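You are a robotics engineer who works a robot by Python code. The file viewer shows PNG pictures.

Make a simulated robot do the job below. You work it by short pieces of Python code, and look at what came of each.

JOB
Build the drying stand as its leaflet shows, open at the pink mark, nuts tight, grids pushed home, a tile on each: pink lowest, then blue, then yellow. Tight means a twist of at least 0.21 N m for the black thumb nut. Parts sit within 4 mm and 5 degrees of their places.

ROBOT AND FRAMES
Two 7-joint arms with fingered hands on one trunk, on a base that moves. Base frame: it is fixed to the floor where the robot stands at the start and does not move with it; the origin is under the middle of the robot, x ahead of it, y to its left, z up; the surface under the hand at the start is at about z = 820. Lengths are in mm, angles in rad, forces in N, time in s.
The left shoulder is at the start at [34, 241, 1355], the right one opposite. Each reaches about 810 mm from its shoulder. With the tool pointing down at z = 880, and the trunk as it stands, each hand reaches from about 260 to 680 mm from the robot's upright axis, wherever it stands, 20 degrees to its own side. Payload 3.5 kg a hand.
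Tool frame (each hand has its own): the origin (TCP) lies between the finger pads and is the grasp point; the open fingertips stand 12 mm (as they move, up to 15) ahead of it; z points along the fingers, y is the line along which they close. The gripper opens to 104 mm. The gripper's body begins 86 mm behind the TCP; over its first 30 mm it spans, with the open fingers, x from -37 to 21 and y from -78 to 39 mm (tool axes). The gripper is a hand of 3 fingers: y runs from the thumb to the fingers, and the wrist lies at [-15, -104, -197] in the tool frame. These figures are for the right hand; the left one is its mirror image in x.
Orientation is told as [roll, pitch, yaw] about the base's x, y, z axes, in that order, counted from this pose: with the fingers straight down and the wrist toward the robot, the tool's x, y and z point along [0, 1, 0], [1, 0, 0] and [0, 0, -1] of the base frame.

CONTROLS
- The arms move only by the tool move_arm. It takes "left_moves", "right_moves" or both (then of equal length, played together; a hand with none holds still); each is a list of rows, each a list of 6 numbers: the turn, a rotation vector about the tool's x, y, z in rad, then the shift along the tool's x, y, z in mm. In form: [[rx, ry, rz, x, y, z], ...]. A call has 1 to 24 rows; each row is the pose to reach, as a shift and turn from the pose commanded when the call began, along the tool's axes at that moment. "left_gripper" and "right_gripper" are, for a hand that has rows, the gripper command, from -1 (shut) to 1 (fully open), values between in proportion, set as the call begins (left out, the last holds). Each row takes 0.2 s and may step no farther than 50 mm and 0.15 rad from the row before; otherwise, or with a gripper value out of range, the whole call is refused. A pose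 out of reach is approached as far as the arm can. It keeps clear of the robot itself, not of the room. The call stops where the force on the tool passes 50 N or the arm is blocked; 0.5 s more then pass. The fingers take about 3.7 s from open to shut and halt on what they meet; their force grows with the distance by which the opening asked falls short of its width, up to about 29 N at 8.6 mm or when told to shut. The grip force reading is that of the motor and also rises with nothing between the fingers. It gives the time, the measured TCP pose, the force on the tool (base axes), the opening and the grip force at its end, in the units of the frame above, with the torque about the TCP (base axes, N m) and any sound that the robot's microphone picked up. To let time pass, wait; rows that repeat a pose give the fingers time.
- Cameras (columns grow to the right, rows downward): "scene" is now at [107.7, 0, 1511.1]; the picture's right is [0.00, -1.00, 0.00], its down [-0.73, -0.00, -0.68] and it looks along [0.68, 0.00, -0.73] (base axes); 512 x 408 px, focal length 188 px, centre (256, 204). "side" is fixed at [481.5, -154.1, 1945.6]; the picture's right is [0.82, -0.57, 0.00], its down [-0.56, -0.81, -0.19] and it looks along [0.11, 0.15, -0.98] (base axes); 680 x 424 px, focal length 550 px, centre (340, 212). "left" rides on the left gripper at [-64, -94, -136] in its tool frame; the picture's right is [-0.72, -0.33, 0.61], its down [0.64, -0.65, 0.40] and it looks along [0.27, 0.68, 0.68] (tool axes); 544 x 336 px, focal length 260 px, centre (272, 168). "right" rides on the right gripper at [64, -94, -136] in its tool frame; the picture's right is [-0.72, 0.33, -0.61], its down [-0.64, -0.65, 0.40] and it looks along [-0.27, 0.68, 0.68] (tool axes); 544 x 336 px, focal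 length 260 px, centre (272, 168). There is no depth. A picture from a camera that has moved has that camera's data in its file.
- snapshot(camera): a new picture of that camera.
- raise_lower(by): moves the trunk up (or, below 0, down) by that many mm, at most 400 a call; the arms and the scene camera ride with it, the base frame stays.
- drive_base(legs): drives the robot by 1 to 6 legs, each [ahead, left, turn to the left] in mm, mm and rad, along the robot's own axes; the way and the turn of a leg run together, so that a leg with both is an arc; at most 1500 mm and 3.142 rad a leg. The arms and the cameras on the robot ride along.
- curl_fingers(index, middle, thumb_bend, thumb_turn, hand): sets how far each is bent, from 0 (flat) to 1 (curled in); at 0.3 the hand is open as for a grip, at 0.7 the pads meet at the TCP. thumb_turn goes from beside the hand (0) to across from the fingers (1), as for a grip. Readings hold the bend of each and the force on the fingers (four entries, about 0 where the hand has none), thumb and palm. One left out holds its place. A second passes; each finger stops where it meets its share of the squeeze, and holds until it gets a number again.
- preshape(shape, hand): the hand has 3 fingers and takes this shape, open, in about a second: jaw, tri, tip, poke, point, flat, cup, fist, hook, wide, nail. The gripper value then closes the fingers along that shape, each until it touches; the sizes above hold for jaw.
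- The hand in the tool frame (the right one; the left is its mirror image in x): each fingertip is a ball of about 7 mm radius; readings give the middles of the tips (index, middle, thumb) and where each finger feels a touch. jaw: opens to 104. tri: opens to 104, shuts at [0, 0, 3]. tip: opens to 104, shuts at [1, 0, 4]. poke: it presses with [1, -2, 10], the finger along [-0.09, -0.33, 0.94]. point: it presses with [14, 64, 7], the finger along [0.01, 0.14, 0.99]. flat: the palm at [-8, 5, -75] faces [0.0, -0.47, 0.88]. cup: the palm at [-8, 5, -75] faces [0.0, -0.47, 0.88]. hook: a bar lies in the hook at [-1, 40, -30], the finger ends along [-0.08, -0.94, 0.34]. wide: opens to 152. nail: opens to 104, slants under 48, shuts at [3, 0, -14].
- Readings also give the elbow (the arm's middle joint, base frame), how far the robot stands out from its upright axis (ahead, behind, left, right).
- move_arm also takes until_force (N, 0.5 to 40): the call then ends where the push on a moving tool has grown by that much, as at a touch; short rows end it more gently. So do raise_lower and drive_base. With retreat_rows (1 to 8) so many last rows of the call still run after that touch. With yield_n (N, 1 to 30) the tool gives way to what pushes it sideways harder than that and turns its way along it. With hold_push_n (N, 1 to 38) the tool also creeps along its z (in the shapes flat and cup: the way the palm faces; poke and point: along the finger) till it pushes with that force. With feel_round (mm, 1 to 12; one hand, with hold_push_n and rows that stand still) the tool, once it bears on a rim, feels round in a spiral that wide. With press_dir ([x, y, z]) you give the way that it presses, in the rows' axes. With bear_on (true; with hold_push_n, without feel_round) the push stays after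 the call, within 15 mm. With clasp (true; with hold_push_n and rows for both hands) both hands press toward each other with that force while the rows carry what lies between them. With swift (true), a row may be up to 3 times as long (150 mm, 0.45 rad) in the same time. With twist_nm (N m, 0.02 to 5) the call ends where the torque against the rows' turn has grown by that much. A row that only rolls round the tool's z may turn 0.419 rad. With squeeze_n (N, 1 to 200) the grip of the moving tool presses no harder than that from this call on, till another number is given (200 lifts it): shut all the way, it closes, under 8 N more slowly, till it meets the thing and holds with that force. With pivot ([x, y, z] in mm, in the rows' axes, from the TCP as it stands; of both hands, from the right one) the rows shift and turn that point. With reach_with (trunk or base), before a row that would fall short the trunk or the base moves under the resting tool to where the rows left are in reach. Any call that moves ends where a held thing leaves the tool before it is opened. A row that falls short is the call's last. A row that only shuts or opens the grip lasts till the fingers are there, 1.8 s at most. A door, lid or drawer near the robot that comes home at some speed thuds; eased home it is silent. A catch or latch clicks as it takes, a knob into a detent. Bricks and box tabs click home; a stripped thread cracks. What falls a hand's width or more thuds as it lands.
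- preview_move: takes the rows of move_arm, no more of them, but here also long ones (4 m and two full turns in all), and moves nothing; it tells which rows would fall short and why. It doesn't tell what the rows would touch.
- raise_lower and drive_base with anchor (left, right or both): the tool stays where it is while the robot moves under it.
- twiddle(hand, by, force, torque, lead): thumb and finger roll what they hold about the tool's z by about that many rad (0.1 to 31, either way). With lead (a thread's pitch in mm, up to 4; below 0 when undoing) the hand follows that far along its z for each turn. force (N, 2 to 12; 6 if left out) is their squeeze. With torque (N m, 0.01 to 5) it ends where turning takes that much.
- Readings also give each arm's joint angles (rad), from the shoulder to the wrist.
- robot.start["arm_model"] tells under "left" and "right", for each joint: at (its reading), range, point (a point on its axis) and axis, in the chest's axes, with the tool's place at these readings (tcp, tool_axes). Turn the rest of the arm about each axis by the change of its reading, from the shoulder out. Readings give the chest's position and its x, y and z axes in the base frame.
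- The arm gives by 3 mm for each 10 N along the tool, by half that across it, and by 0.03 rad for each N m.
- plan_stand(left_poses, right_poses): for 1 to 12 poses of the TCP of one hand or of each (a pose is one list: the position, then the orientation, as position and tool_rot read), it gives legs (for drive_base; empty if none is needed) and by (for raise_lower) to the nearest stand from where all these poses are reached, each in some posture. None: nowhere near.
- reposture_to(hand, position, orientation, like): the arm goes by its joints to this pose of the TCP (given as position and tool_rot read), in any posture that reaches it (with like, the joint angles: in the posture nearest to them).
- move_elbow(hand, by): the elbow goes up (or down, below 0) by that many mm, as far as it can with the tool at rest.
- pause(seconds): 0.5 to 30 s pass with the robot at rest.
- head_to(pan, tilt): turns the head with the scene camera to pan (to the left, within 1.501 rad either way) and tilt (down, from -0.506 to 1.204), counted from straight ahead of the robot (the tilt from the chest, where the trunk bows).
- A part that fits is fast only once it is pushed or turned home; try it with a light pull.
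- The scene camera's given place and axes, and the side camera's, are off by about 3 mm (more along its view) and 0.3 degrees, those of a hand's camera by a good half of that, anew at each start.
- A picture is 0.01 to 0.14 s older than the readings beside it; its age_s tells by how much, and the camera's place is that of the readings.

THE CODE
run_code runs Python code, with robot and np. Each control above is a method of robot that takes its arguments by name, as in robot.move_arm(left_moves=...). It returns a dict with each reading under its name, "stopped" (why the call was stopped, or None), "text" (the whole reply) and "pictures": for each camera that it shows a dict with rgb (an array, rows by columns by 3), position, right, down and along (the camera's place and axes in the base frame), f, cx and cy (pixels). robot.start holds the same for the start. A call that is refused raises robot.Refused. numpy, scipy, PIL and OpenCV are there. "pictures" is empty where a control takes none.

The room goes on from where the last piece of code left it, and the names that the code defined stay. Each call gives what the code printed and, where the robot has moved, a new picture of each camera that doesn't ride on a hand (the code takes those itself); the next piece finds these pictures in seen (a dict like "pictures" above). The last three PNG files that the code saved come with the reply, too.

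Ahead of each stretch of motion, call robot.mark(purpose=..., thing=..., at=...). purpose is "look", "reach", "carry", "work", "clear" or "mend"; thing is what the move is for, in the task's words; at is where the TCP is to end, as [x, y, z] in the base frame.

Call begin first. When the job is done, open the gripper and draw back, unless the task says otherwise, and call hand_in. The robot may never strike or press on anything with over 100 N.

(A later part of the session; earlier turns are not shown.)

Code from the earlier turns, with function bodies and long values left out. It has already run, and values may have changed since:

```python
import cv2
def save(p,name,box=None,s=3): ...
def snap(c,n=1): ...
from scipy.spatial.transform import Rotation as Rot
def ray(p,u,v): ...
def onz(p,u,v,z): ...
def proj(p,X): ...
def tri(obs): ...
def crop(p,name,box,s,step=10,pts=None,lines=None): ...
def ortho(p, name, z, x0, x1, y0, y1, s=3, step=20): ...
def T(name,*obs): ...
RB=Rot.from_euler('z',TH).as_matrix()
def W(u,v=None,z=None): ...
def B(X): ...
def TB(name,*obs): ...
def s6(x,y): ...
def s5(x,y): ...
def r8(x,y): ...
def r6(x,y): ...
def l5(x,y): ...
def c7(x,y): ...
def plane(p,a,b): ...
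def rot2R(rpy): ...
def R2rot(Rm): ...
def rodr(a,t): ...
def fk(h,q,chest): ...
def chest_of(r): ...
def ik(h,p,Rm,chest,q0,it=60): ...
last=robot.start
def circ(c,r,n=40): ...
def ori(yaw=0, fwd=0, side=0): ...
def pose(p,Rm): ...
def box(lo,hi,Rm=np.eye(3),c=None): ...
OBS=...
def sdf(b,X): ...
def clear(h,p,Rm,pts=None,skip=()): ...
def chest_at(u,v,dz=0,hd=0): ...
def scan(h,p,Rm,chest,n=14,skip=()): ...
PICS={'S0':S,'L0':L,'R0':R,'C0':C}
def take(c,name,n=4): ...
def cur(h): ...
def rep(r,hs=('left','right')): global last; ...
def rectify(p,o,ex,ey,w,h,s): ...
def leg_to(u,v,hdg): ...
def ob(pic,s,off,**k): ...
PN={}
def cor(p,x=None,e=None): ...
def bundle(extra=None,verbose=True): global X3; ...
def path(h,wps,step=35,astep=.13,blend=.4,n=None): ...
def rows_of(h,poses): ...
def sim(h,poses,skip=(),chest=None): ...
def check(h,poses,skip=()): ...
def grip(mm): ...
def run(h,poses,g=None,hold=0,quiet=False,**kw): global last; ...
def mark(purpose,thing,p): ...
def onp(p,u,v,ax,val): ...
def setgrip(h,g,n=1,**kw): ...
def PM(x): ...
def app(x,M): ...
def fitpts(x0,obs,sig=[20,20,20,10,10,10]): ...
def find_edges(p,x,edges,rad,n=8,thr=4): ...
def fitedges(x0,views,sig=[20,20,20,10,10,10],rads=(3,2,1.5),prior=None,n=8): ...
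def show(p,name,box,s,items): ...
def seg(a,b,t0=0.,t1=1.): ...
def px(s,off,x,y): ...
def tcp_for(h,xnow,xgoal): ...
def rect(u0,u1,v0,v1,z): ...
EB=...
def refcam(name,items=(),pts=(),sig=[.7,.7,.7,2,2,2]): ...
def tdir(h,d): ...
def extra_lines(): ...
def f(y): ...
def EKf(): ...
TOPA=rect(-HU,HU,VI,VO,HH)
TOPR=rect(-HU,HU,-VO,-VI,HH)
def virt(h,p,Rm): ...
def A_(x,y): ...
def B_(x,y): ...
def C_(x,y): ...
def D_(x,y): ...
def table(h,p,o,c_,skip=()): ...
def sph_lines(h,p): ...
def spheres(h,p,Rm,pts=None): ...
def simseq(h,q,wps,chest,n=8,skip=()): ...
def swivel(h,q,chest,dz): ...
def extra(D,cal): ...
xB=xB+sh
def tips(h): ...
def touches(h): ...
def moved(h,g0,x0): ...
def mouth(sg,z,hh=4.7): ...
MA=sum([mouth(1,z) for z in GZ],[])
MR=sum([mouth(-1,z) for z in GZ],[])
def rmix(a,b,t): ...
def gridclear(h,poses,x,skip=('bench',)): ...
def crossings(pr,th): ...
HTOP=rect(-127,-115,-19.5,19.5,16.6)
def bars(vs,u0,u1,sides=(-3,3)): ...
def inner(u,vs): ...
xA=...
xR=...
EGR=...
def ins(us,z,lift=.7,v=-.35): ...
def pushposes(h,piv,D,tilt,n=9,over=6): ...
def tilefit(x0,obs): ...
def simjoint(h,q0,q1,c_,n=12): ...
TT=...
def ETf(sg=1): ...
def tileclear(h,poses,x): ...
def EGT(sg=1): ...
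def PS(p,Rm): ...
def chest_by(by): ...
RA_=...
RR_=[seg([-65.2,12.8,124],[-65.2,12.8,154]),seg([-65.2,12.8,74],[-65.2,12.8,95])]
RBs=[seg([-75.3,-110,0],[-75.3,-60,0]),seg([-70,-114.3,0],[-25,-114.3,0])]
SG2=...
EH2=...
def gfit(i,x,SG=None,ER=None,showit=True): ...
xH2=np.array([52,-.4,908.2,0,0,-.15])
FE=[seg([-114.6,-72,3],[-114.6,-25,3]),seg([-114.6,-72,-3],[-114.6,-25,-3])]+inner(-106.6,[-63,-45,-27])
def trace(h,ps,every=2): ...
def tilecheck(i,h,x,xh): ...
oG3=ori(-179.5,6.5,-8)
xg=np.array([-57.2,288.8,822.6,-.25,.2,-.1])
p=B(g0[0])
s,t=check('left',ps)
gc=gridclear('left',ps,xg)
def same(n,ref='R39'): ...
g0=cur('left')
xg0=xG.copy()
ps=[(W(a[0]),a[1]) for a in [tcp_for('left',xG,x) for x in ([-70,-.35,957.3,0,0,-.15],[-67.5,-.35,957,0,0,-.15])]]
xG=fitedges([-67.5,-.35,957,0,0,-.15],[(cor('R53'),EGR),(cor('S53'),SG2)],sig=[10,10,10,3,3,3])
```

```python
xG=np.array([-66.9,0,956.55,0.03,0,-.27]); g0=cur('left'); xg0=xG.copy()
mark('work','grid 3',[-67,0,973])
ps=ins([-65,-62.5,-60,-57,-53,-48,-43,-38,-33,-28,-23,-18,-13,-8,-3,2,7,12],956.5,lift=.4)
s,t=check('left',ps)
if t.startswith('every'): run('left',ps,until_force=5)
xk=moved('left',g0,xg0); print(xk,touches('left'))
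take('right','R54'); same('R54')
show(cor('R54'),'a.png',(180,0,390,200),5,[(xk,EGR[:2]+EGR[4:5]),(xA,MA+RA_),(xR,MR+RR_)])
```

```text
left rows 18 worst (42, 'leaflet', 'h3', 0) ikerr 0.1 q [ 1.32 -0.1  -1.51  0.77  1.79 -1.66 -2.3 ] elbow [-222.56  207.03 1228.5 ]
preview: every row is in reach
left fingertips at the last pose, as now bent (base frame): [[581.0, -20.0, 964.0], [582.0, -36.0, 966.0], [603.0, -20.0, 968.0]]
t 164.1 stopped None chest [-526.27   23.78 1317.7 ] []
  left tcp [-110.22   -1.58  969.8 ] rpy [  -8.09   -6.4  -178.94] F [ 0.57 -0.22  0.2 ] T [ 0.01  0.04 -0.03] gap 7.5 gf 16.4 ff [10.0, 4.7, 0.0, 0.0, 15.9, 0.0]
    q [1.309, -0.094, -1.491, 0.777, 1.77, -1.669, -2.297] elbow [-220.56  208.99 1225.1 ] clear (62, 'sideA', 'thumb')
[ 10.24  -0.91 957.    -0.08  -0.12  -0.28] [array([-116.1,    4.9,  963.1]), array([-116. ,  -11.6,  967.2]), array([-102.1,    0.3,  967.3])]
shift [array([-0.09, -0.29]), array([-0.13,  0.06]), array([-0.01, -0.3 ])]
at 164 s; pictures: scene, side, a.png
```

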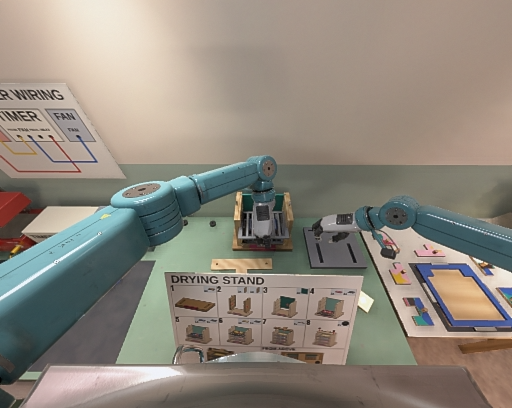

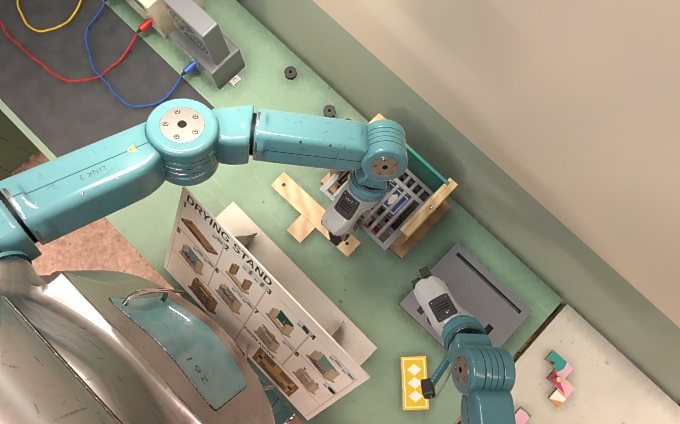

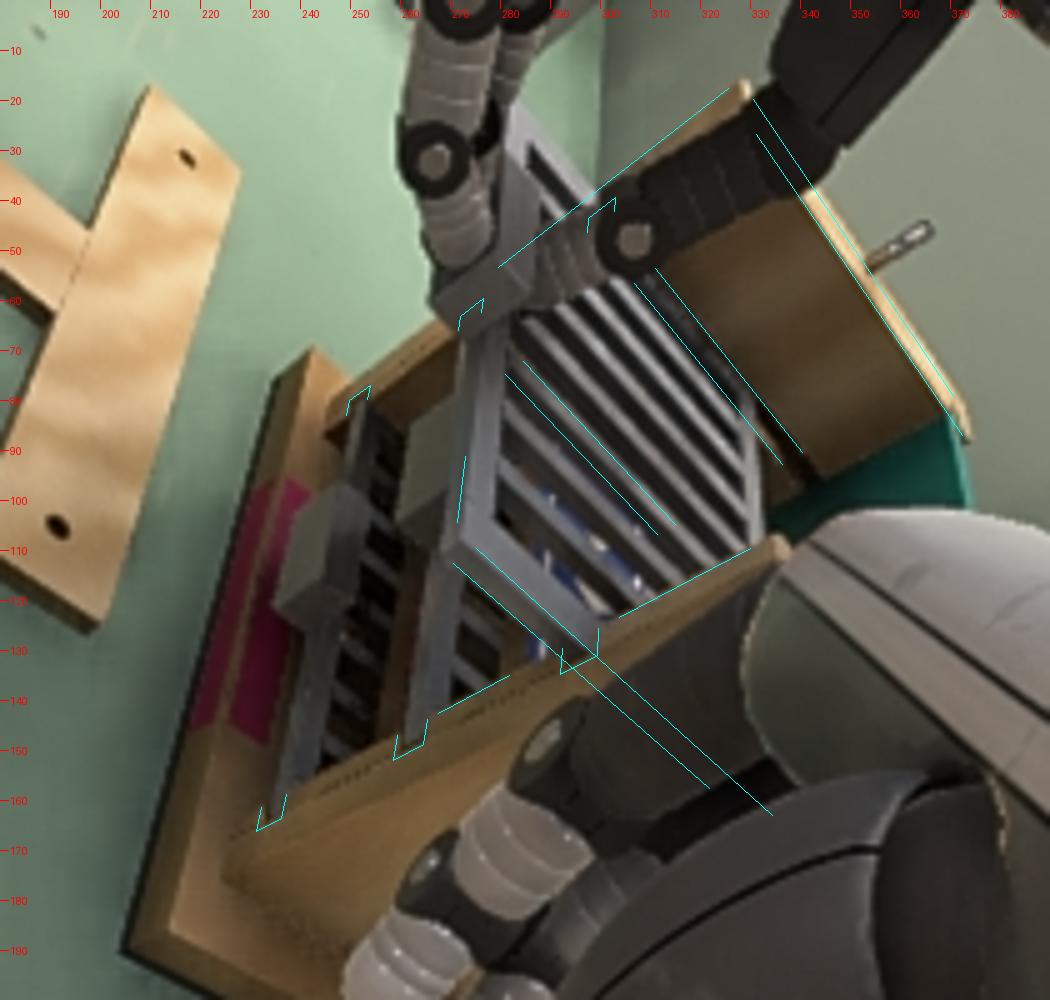

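```python
piv=tips('left')[:2].mean(0)+[-6,0,-.5]
ps=pushposes('left',piv,47,12,n=10,over=6)
ps=[(a+RB@np.array([0,3*min(1,i/8),1.0*min(1,i/8)]),b) for i,(a,b) in enumerate(ps)]
s,t=check('left',ps)
if t.startswith('every') and s[0]>15: run('left',ps,g=grip(20),until_force=4.5)
print(tips('left'),touches('left')); extra_lines()
take('right','R55'); same('R55'); take('side','S55',6)
xH3=np.array([52,-.4,956.1,0,0,-.15])
show(cor('R55'),'a.png',(220,20,380,180),7,[(xH3,FE+HTOP),(xH2,FE+HTOP),(xA,MA+RA_),(xR,MR+RR_),(xB,RBs)])
show(cor('S55'),'b.png',(320,100,470,270),6,[(xH3,FE+inner(-8,[-63,-45,-27])),(xA,TOPA),(xR,TOPR),(xB,EB[:1])])
```

```text
left rows 12 worst (60, 'sideA', 'thumb', 3) ikerr 0.1 q [ 1.36 -0.08 -1.52  0.78  1.66 -1.55 -2.33] elbow [-218.93  210.67 1238.62]
preview: every row is in reach
left fingertips at the last pose, as now bent (base frame): [[632.0, -6.0, 965.0], [634.0, -23.0, 968.0], [653.0, -7.0, 974.0]]
t 167.2 stopped stopped in row 12 (left hand): the force on the tool changed by as much as was asked; the commanded pose now lies on the row's line, as far along as the tool got chest [-526.96   23.92 1317.4 ] []
  left tcp [-65.53   0.64 974.  ] rpy [ -8.26 -18.15 179.35] F [-4.32  0.86  0.6 ] T [ 0.    0.02 -0.03] gap 20.6 gf 0.0 ff [2.5, 1.6, 0.1, 0.0, 0.0, 0.0]
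    q [1.367, -0.072, -1.546, 0.819, 1.693, -1.534, -2.304] elbow [-216.19  215.57 1239.6 ] clear (61, 'sideA', 'thumb')
[[-80.98   5.33 963.1 ]
 [-80.49 -11.2  966.3 ]
 [-46.61   0.71 976.64]] [array([-76.4,   5.1, 963.3]), array([-75.6, -10.8, 966. ]), None]
['left_touch: [[-5.8, 13.5, 6.1], [10.3, 12.4, 6.0], -]', "left joints allow a turn about the tool's z of: [1.047, -3.665]", "stopped in row 12 (left hand): the force on the tool changed by as much as was asked; the commanded pose now lies on the row's line, as far along as the tool got"]
shift [array([ 0.09, -0.01]), array([-2.61, -2.53]), array([0.37, 0.28])]
at 167 s; pictures: scene, side, a.png, b.png
```

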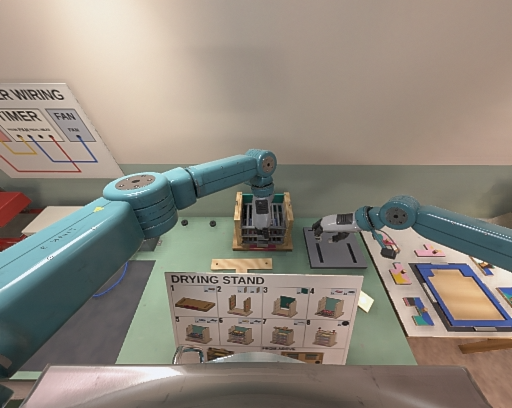

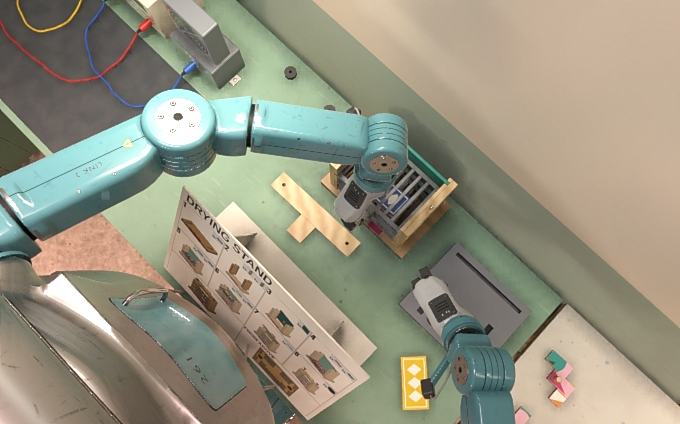

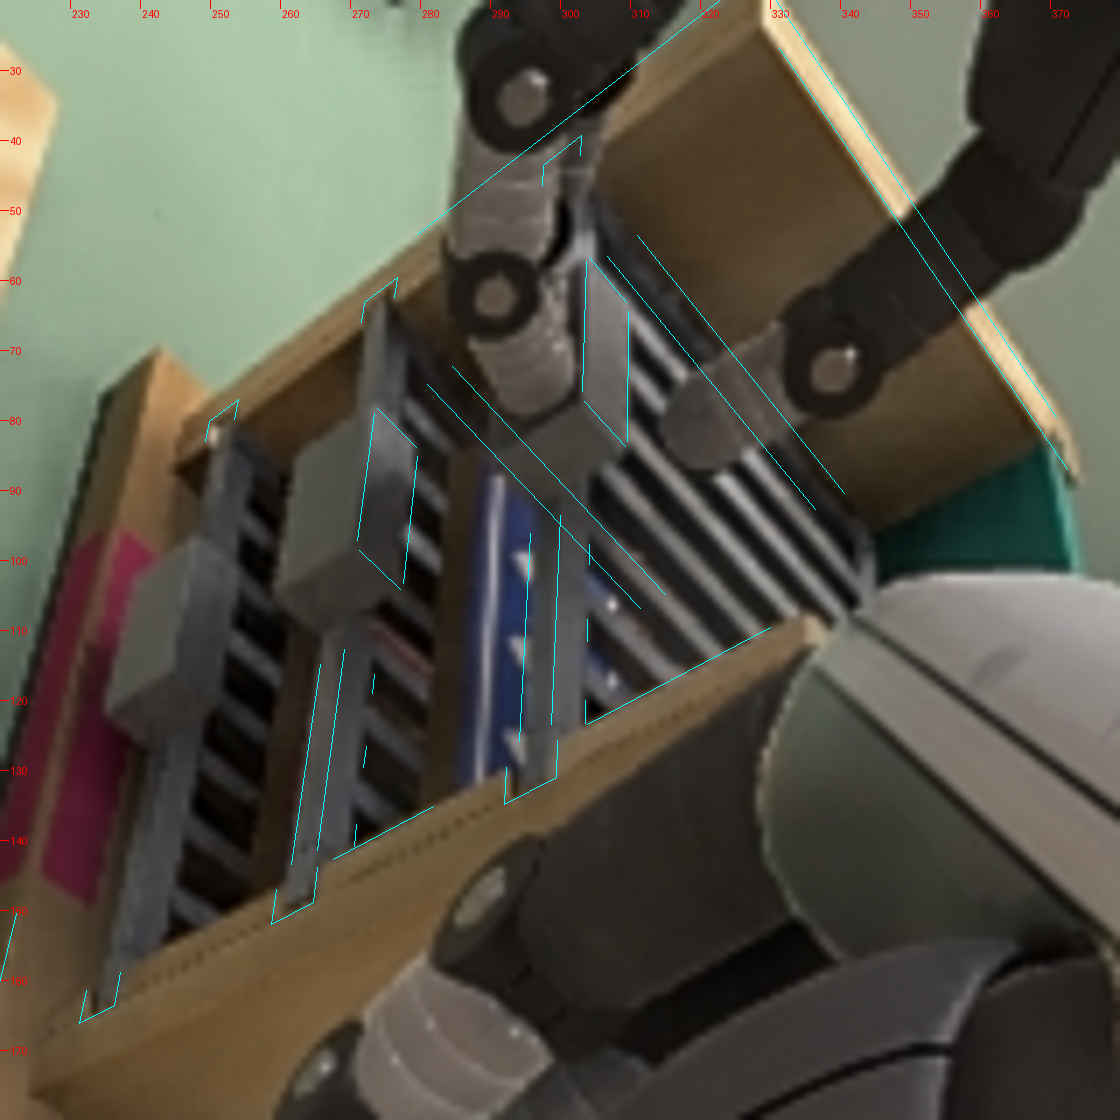

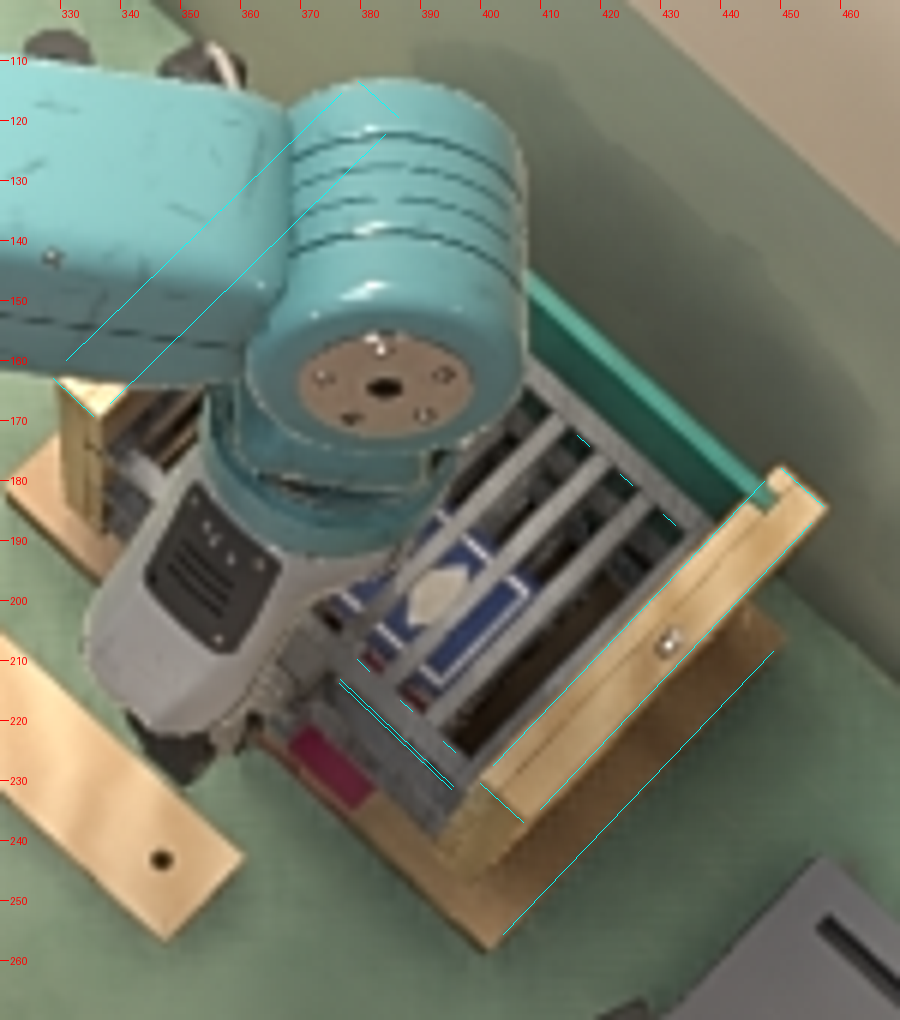

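```python
OBS['grid3']=box([-62.6,-83,953],[52,83,959.3]); OBS['hand3']=box([-75,-20,953],[-63,20,973])
p,Rm=cur('left'); p=B(p)
oB=ori(-179.1,0,-2)
ps=[(W(p+[-3.5,0,4]),Rm)]+path('left',[(p+[-5,0,6],Rm),(p+[-7,0,28],Rm),((-135,70,1000),ori(-179.5,14,-8)),((-145,185,960),ori(-179.1,6,-5)),((-129,169,862),oB)],step=35,blend=.4)
s,t=check('left',ps); Q=trace('left',ps,1)
c_=chest_of(last)
simseq('left',Q[-1],[((-129.5,166,832),oB),((-135,170,900),oB),((-140,166,1075),ori(-170)),((-135,60,1080),ori(-90)),((-70,-60,1075),ori(-30)),((1,-90,1045),ori(0,0,2)),((1,-90,1013),ori(0,0,2))],c_)
ps2=ps+[(W(np.array([-129.5,166,831.])),oB)]; print(robot.preview_move(left_moves=rows_of('left',ps2))['text'])
```

```text
left rows 12 worst (26, 'sideA', 'j7', 11) ikerr 0.1 q [ 1.16  0.2  -1.64  0.8   1.75 -1.65 -2.54] elbow [-238.73  296.09 1179.86]
preview: every row is in reach
left fingertips at the last pose, as now bent (base frame): [[523.0, 143.0, 856.0], [526.0, 126.0, 857.0], [559.0, 145.0, 858.0]]
[-69.   1. 978.] [ 1.37 -0.05 -1.55  0.87  1.69 -1.53 -2.27] 0 [-217.  221. 1241.] (63, 'hand3', 'thumb')
[-71.   1. 989.] [ 1.39 -0.04 -1.54  0.92  1.7  -1.55 -2.24] 0 [-215.  226. 1246.] (71, 'sideA', 'thumb')
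[ -88.   17. 1002.] [ 1.4   0.07 -1.53  1.1   1.72 -1.56 -2.16] 0 [-212.  256. 1249.] (72, 'sideA', 'thumb')
[-109.   42. 1001.] [ 1.38  0.18 -1.52  1.27  1.73 -1.56 -2.09] 0 [-214.  291. 1244.] (68, 'sideA', 'thumb')
[-128.   68.  998.] [ 1.36  0.28 -1.52  1.4   1.75 -1.56 -2.06] 0 [-220.  321. 1241.] (70, 'sideA', 'thumb')
[-137.   99.  990.] [ 1.35  0.36 -1.53  1.46  1.76 -1.58 -2.08] 0 [-227.  345. 1237.] (68, 'sideA', 'thumb')
[-140.  129.  979.] [ 1.33  0.43 -1.54  1.46  1.78 -1.6  -2.14] 0 [-233.  363. 1233.] (70, 'sideA', 'thumb')
[-143.  160.  967.] [ 1.31  0.48 -1.55  1.44  1.78 -1.62 -2.2 ] 0 [-240.  378. 1229.] (79, 'leaflet', 'h3')
[-142.  178.  942.] [ 1.27  0.47 -1.58  1.34  1.78 -1.64 -2.28] 0 [-243.  376. 1219.] (79, 'sideA', 'flange')
[-137.  177.  910.] [ 1.23  0.38 -1.6   1.17  1.77 -1.64 -2.37] 0 [-240.  352. 1204.] (54, 'sideA', 'flange')
[-132.  172.  878.] [ 1.19  0.27 -1.63  0.95  1.76 -1.65 -2.47] 0 [-238.  318. 1188.] (35, 'sideA', 'flange')
[-129.  169.  862.] [ 1.16  0.2  -1.64  0.8   1.75 -1.65 -2.54] 0 [-239.  296. 1180.] (26, 'sideA', 'j7')
min [ 1.16 -0.05 -1.64  0.8   1.69 -1.65 -2.54] max [ 1.4   0.48 -1.52  1.46  1.78 -1.53 -2.06] maxstep [0.04 0.11 0.03 0.22 0.02 0.02 0.1 ]
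   [-129.5  166.   832. ] worst (17, 'sideA', 'wrist') end (17, 'sideA', 'wrist') err 0 q [ 1.11  0.1  -1.65  0.6   1.73 -1.63 -2.65] elbow z 1166
   [-135  170  900] worst (21, 'studA', 'wrist') end (38, 'sideA', 'flange') err 0 q [ 1.22  0.3  -1.61  1.02  1.78 -1.69 -2.42] elbow z 1197
   [-140  166 1075] worst (48, 'sideA', 'flange') end (84, 'wall', 'wrist') err 0 q [ 1.47  0.46 -1.47  1.38  2.02 -1.86 -1.97] elbow z 1275
   [-135   60 1080] worst (86, 'wall', 'wrist') end (129, 'leaflet', 'thumb') err 0 q [ 1.48  0.61 -1.52  1.82  1.72 -0.97 -0.45] elbow z 1281
   [ -70  -60 1075] worst (125, 'studB', 'h3') end (125, 'studB', 'h3') err 0 q [ 1.55  0.14 -1.62  1.62  0.92 -1.17  1.09] elbow z 1291
   [   1  -90 1045] worst (59, 'wall', 'h3') end (59, 'wall', 'h3') err 0 q [ 1.49 -0.23 -1.65  1.    0.85 -1.31  1.34] elbow z 1276
   [   1  -90 1013] worst (49, 'studB', 'thumb') end (49, 'studB', 'thumb') err 0 q [ 1.44 -0.24 -1.69  0.95  0.81 -1.25  1.36] elbow z 1259
every row is in reach
left fingertips at the last pose, as now bent (base frame): [[523.0, 140.0, 825.0], [527.0, 123.0, 826.0], [559.0, 141.0, 827.0]]
at 167 s; pictures: scene, side
```

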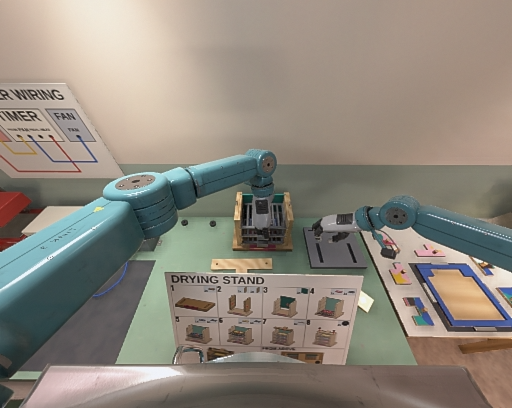

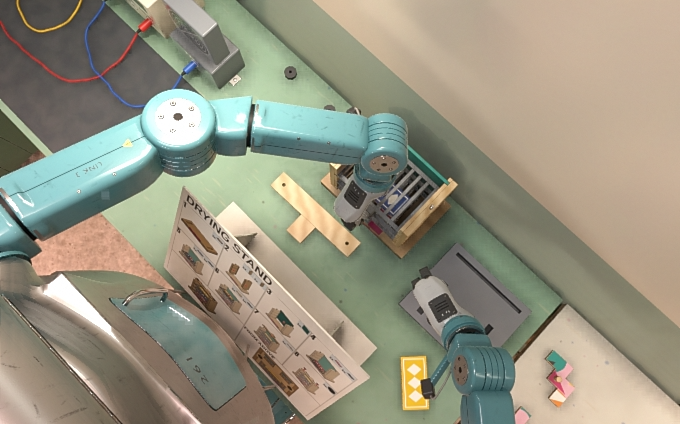

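```python
mark('clear','grid 3',[-129,169,862])
run('left',ps,g=grip(54))
take('left','L56'); take('right','R56'); same('R56'); take('side','S56',8)
xY=fitedges([-231.6,-298.1,829.7,0,0,-44.7],[(cor('S0'),TT)],sig=[10,10,.1,.05,.05,5])
oY=ori(180-44.7,0)@Rot.from_euler('x',0,degrees=True).as_matrix()
ps=path('right',[((-190,-275,935),ori(115,3)),((-231.6,-298.1,866),oY)],step=40,astep=.145)
s,t=check('right',ps); trace('right',ps,0)
if s[0]>20 and t.startswith('every') and not last['stopped']:
    mark('reach','yellow tile',[-231.6,-298.1,832]); run('right',ps,g=grip(66))
    take('right','R57'); show(cor('R57'),'a.png',(0,0,544,336),2,[(xY,TT)])
show(cor('L56'),'b.png',(0,0,544,336),2,[])
show(cor('R56'),'c.png',(140,0,440,230),4,[(xH3,FE+HTOP)])
```

```text
t 170.1 stopped None chest [-527.     23.21 1316.5 ] []
  left tcp [-129.09  168.57  861.2 ] rpy [  -2.18    0.07 -178.78] F [ 0.73 -0.45  0.3 ] T [ 0.01 -0.   -0.01] gap 53.3 gf 0.1 ff [0.0, 0.0, 0.0, 0.1, 0.0, 0.1]
    q [1.157, 0.197, -1.623, 0.794, 1.744, -1.655, -2.545] elbow [-240.04  293.52 1180.4 ] clear (27, 'sideA', 'j7')
shift [array([-0.11, -0.3 ]), array([-0.04,  0.22]), array([ 0.12, -0.18])]
edge fit [-232.19 -298.61  829.7     0.     -0.    -43.94] sd [0.21 0.21 0.1  0.05 0.05 0.42] n 32 rms 0.18
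right rows 9 worst (76, 'leaflet', 'cam', 0) ikerr 0.2 q [ 0.89  1.03 -1.38  1.51  1.84 -1.35 -2.06] elbow [-370.43 -461.2  1198.26]
preview: every row is in reach
right fingertips at the last pose, as now bent (base frame): [[514.0, -335.0, 862.0], [523.0, -321.0, 862.0], [544.0, -348.0, 863.0]]
min [ 0.89  1.03 -1.38  1.51  1.58 -1.35 -2.06] max [ 0.97  1.13 -1.28  1.84  1.91 -0.73 -0.82] maxstep [0.03 0.04 0.03 0.06 0.15 0.11 0.24]
t 172.5 stopped None chest [-526.68   23.76 1317.3 ] []
  right tcp [-233.02 -297.    865.1 ] rpy [  0.08   0.24 135.08] F [-0.39  0.59  0.2 ] T [ 0.01 -0.01  0.01] gap 67.2 gf 0.1 ff [0.0, 0.0, 0.1, 0.1, 0.0, 0.0]
    q [0.871, 1.028, -1.37, 1.503, 1.841, -1.347, -2.058] elbow [-370.83 -458.21 1199.2 ] clear (97, 'leaflet', 'h3')
at 172 s; pictures: scene, side, a.png, b.png, c.png
```

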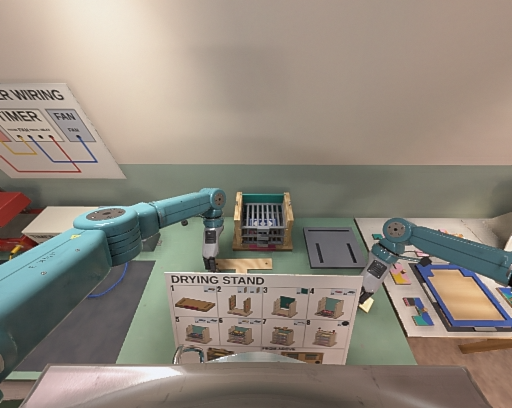

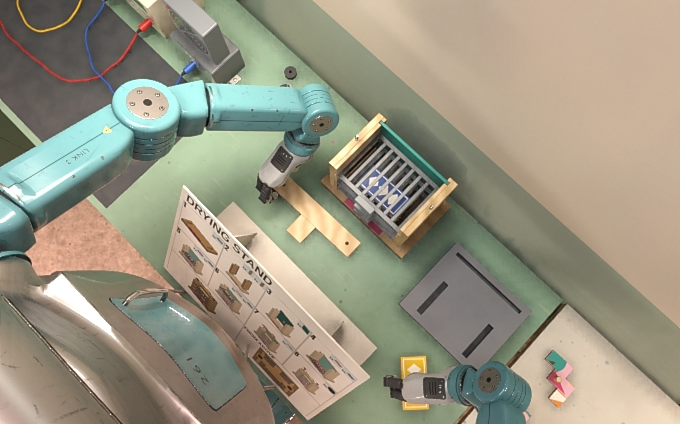

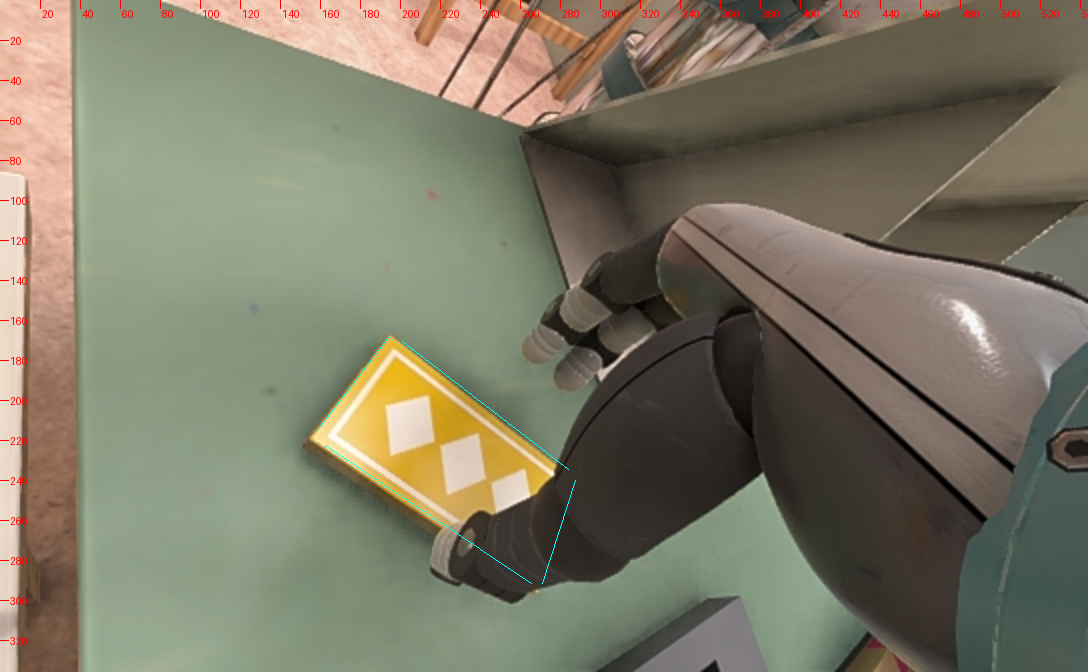

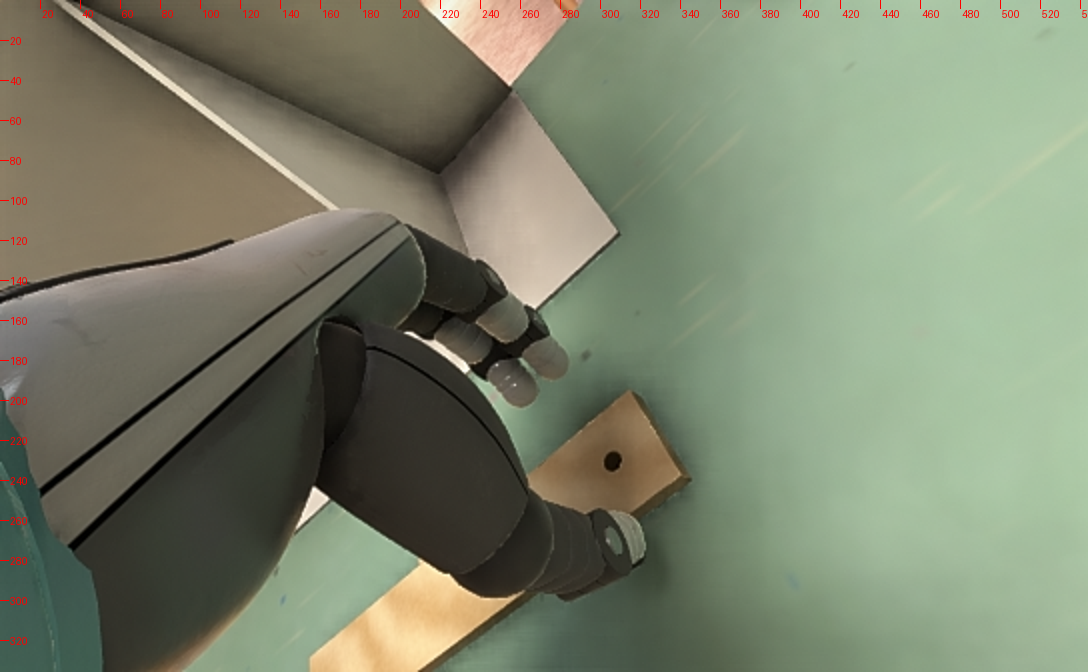

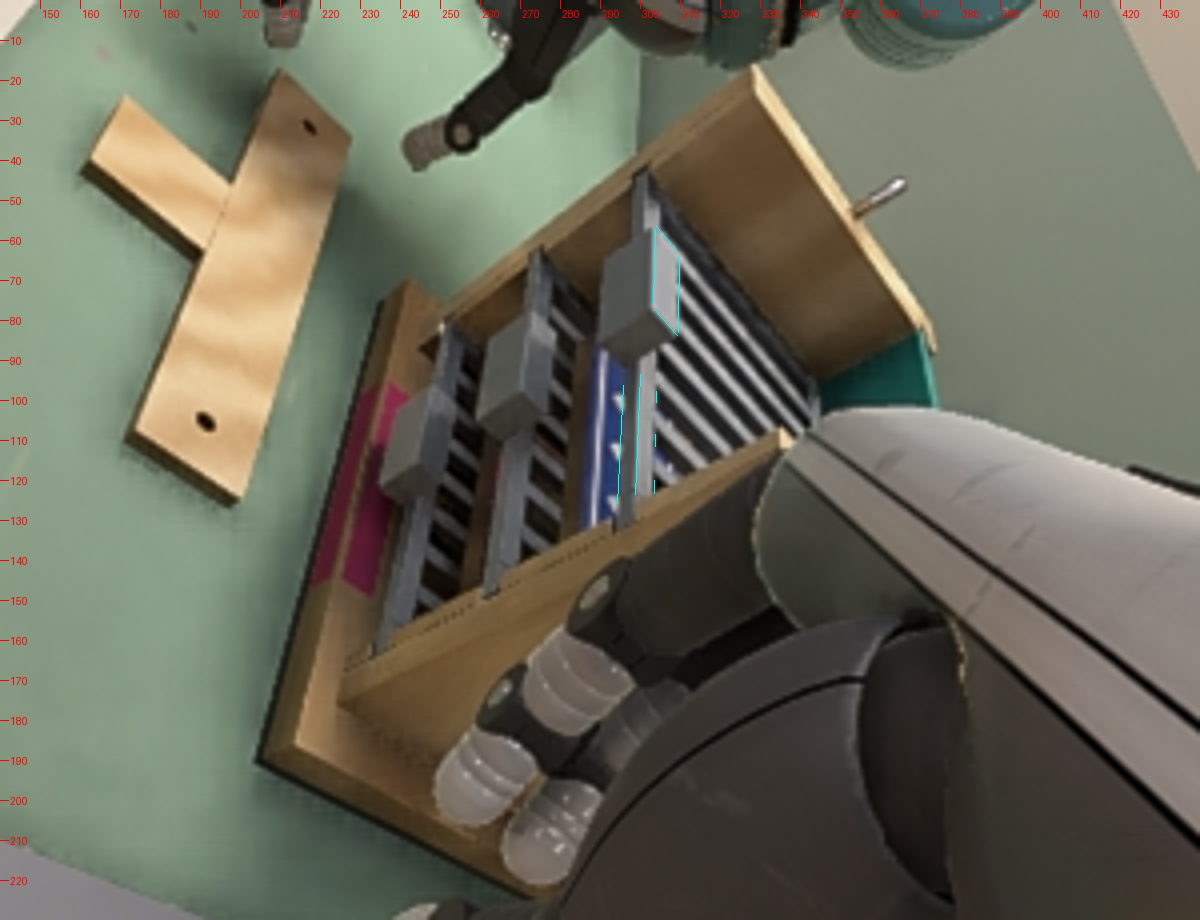

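```python
xY=fitedges([-232,-298.3,829.7,0,0,135.7],[(cor('R57'),ETf(-1)[1:])],sig=[10,10,1,.05,.05,5])
xY=fitedges(xY,[(cor('R57'),ETf(-1))],sig=[10,10,1,.05,.05,5],rads=(1.5,1))
oY=ori(xY[5],0); d=np.array([np.cos(np.radians(xY[5])),np.sin(np.radians(xY[5])),0])
c0=np.r_[xY[:2],0]+d*1.0
run('right',[(W(c0+[0,0,z]),oY) for z in(857,847,839,835,832.5,831,829.8)],until_force=3)
print(tips('right'),touches('right'))
take('right','R58'); xY2=fitedges(xY,[(cor('R58'),ETf(-1)[1:])],sig=[20,20,2,.05,.05,10])
show(cor('R58'),'a.png',(124,110,344,330),4,[(xY2,ETf(-1)+TT)])
```

```text
edge fit [-231.26 -299.46  829.23   -0.     -0.    135.68] sd [0.1  0.25 0.42 0.05 0.05 0.21] n 72 rms 0.09
edge fit [-231.28 -299.39  829.09   -0.     -0.    135.69] sd [0.09 0.21 0.35 0.05 0.05 0.19] n 80 rms 0.09
t 175.1 stopped stopped in row 7 (right hand): the force on the tool changed by as much as was asked; the commanded pose now lies on the row's line, as far along as the tool got chest [-526.78   23.78 1317.3 ] []
  right tcp [-230.   -301.27  832.6 ] rpy [  0.09  -0.32 135.83] F [ 0.12  0.08 -0.4 ] T [0. 0. 0.] gap 67.7 gf 0.1 ff [0.1, 0.6, 0.0, 0.0, 0.1, 0.0]
    q [0.827, 0.963, -1.372, 1.384, 1.819, -1.319, -2.14] elbow [-368.84 -445.15 1181.3 ] clear (66, 'bench', 'thumb')
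[[-262.36 -277.05  828.35]
 [-250.36 -265.56  828.44]
 [-200.71 -330.69  829.92]] [None, array([-253.7, -268. ,  820.5]), None]
edge fit [-229.22 -299.07  829.39   -0.     -0.    135.93] sd [0.35 0.51 0.66 0.05 0.05 0.42] n 37 rms 0.3
at 175 s; pictures: scene, side, a.png
```

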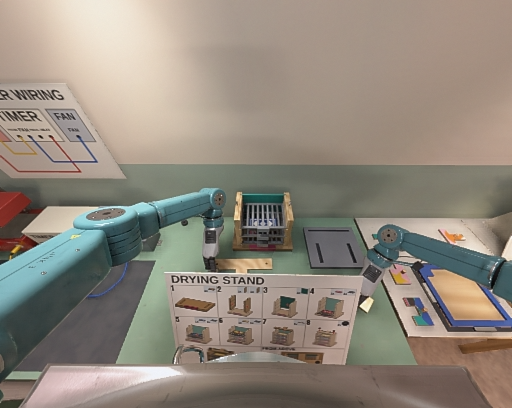

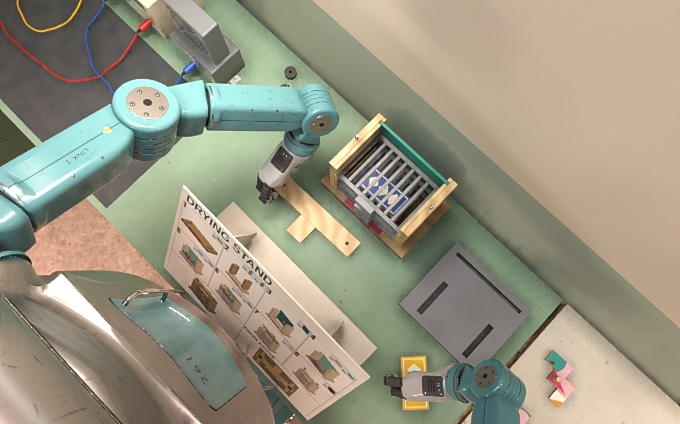

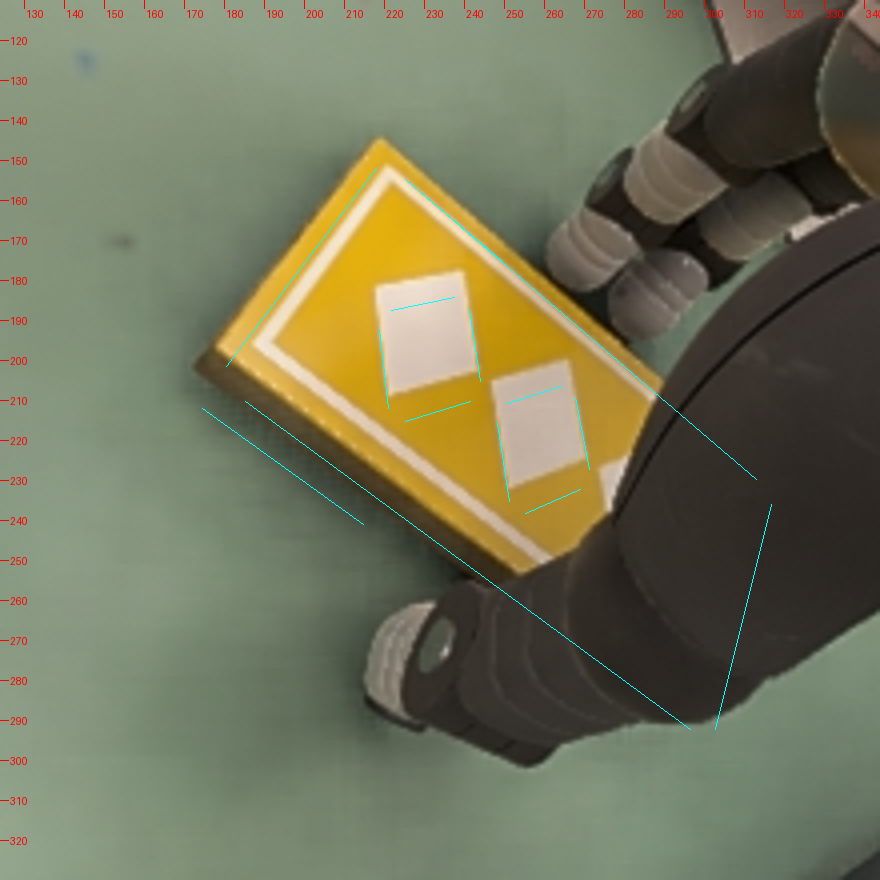

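```python
pR=cor('R58'); o4=(124,110)
xY2=tilefit(xY,[(pR,[25,50,0],px(4,o4,380,138)),(pR,[0,0,0],px(4,o4,539,424)),(pR,[0,25,0],px(4,o4,426,332)),(pR,[-25,50,-9.6],px(4,o4,193,368))])
xY2=fitedges(xY2,[(pR,ETf(-1))],sig=[20,20,2,.05,.05,10],rads=(2,1.5))
p,Rm=cur('right'); p=B(p); e=np.r_[xY2[:2]-p[:2],0]; print('offset along y',e@d,'along x',np.cross(d,e)[2])
sh=d*(e@d+1.0)
Rg=Rm@Rot.from_euler('x',-.7,degrees=True).as_matrix(); print('thumb dz',((Rg-Rm)@[0,-35,0])[2])
if ((Rg-Rm)@[0,-35,0])[2]<0 and abs(e@d)<6:
    run('right',[(W(p+sh*.6),Rg),(W(p+sh),Rg)],g=-1,hold=5,squeeze_n=10,hold_push_n=5)
    print(tips('right'),touches('right'))
    take('right','R59'); xY3=fitedges(xY2,[(cor('R59'),ETf(-1)[1:])],sig=[20,20,2,3,3,10],rads=(5,3,2,1.5))
    show(cor('R59'),'a.png',(124,110,344,330),4,[(xY3,ETf(-1)+TT)])
```

```text
pts fit [-233.63 -298.23  828.42   -0.01   -0.    135.39] sd [0.27 0.43 0.66 0.05 0.05 0.3 ] res [ 0.4  0.3 -0.2 -0.4  0.3 -0.2 -0.5  0.3]
edge fit [-233.8  -298.59  829.37   -0.01   -0.    135.89] sd [0.09 0.22 0.28 0.05 0.05 0.18] n 80 rms 0.1
offset along y 4.5978182761866515 along x 0.7367396339316898
thumb dz -0.4275955963286827
t 176.9 stopped None chest [-527.04   24.04 1317.4 ] []
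  right tcp [-235.1  -296.18  831.7 ] rpy [  0.12   0.29 135.77] F [-0.02  0.41  5.8 ] T [-0.05  0.03 -0.05] gap 43.7 gf 10.4 ff [8.8, 3.5, 0.1, 0.1, 11.5, 0.0]
    q [0.82, 0.962, -1.374, 1.396, 1.819, -1.319, -2.124] elbow [-367.15 -446.91 1179.7 ] clear (65, 'bench', 'thumb')
[[-259.14 -282.    827.95]
 [-247.58 -269.25  828.02]
 [-210.75 -320.45  828.63]] [array([-257.8, -286. ,  825.3]), array([-244.1, -272.6,  828.1]), array([-214. , -317.5,  826.6])]
edge fit [-232.93 -297.74  829.34   -0.29   -0.05  135.79] sd [0.1  0.28 0.38 0.86 0.57 0.27] n 72 rms 0.22
at 177 s; pictures: scene, side, a.png
```

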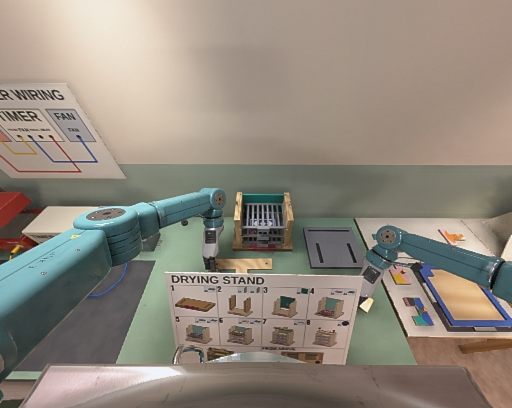

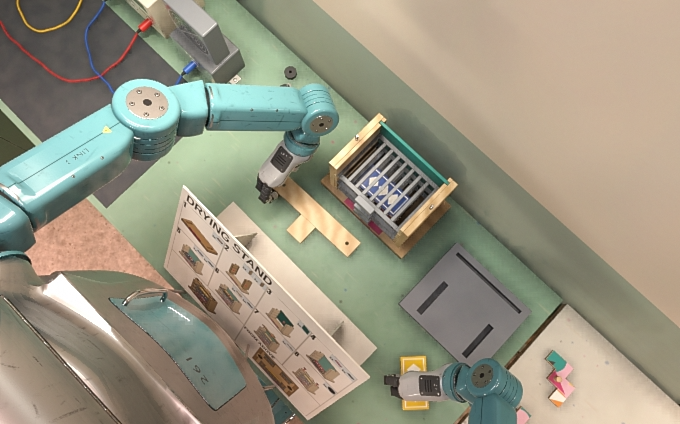

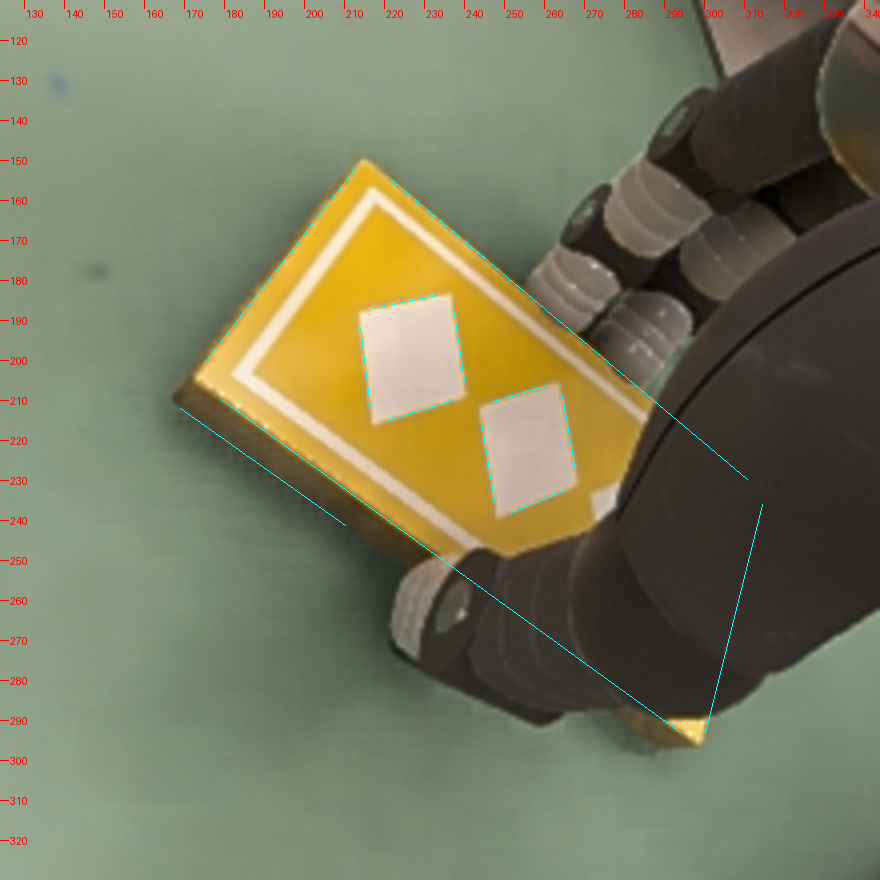

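```python
def armclear(h,poses):
    o='left' if h=='right' else 'right'; c=chest_of(last)
    Xo,ro,no=spheres(o,*cur(o),fk(o,last[o+'_joint angles'],c)[2]); q=np.array(last[h+'_joint angles']); best=(1e9,)
    for i,(p,Rm) in enumerate(poses):
        q,e,pts=ik(h,p,Rm,c,q); X,r,nm=spheres(h,p,Rm,pts)
        D=np.linalg.norm(X[:,None]-Xo[None],axis=2)-r[:,None]-ro[None]; a,b=np.unravel_index(D.argmin(),D.shape)
        if D[a,b]<best[0]: best=(round(float(D[a,b])),nm[a],no[b],i)
    print('arm clear',best); return best[0]
xY3[3:5]=0
g0=cur('right'); p=B(g0[0]); Rm=g0[1]
Pe,oP=tcp_for('right',xY3,[-13,-.4,982,0,0,-.15])
ps=[(W(p+[0,0,5]),Rm)]+path('right',[(p+[0,0,50],Rm),((-165,-270,985),ori(88)),((-65,-150,1068),ori(28)),((-16,-5,1062),oP),(Pe+[0,0,25],oP),(Pe,oP)],step=40,astep=.14)
s,t=check('right',ps); trace('right',ps,0); tc=tileclear('right',ps[1:],xY3); ac=armclear('right',ps)
if s[0]>20 and t.startswith('every') and tc>10 and ac>30:
    mark('carry','yellow tile',Pe-[0,0,13]); run('right',ps); print(touches('right'))
    def tilecheck(i,h,x,xh,flat=False):
        n=h[0].upper()+str(i); take(h,n); sg=1 if h=='left' else -1
        EG=[np.array(e)*[1,sg,1] for e in EGT()[:1]+EGT()[3:]]
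        xg=fitedges(xh,[(cor(n),EG)],sig=[5,5,.5,.2,.2,2],rads=(4,3,2,1.5))
        if flat: x=np.r_[x[:2],xg[2]+12.6,0,0,x[5]]
        xt=fitedges(x,[(cor(n),ETf(sg)[2:])],sig=[10,10,.1,.1,.1,5] if flat else [10,10,2,1,1,5],rads=(6,3,2,1.5))
        print('kin',x,'tile rel',xt[:3]-xg[:3]+xh[:3],xt[3:5],xt[5]-xg[5]+xh[5])
        show(cor(n),'a.png',(200,90,480,336) if sg>0 else (64,90,344,336),4,[(xg,EG),(xt,ETf(sg))]); return xt,xg
    xt,xg=tilecheck(60,'right',moved('right',g0,xY3),xH3)
```

```text
right rows 23 worst (59, 'back', 'h3', 22) ikerr 0.1 q [ 1.17  0.26 -1.4   1.52  0.51 -1.37  1.28] elbow [-236.64 -267.61 1188.89]
preview: every row is in reach
right fingertips at the last pose, as now bent (base frame): [[714.0, 8.0, 980.0], [717.0, -9.0, 979.0], [655.0, -10.0, 980.0]]
min [ 0.83  0.26 -1.4   1.42  0.51 -1.49 -2.11] max [ 1.27  1.21 -1.23  2.01  1.95 -0.87  1.28] maxstep [0.05 0.16 0.04 0.12 0.15 0.12 0.26]
tile clear (26.0, 'sideB', 20)
arm clear (79, 'cam', 'wrist', 22)
t 181.9 stopped None chest [-526.68   23.76 1317.3 ] []
  right tcp [-10.54  -0.21 982.8 ] rpy [-0.   -0.23 -0.02] F [ 0.67 -0.23 -0.5 ] T [-0.02  0.    0.  ] gap 42.7 gf 9.8 ff [5.9, 3.6, 0.0, 0.1, 9.4, 0.1]
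    q [1.145, 0.262, -1.375, 1.522, 0.492, -1.381, 1.258] elbow [-239.8  -267.51 1186.2 ] clear (58, 'back', 'h3')
[array([ 10.6,   6. , 978. ]), array([ 11.6, -10.6, 978.6]), array([-38.5,  -0.1, 979.2])]
edge fit [ 52.9    0.35 953.95  -0.05  -0.08   0.03] sd [0.79 0.16 0.91 0.2  0.22 0.16] n 64 rms 0.22
edge fit [-15.21  -0.73 980.32  -0.52  -0.     0.01] sd [0.28 0.16 0.41 0.46 0.57 0.31] n 64 rms 0.05
kin [-13.19  -0.61 980.44  -0.11   0.06   0.  ] tile rel [-16.11  -1.48 982.47] [-0.52 -0.  ] -0.16849225361072181
at 182 s; pictures: scene, side, a.png
```

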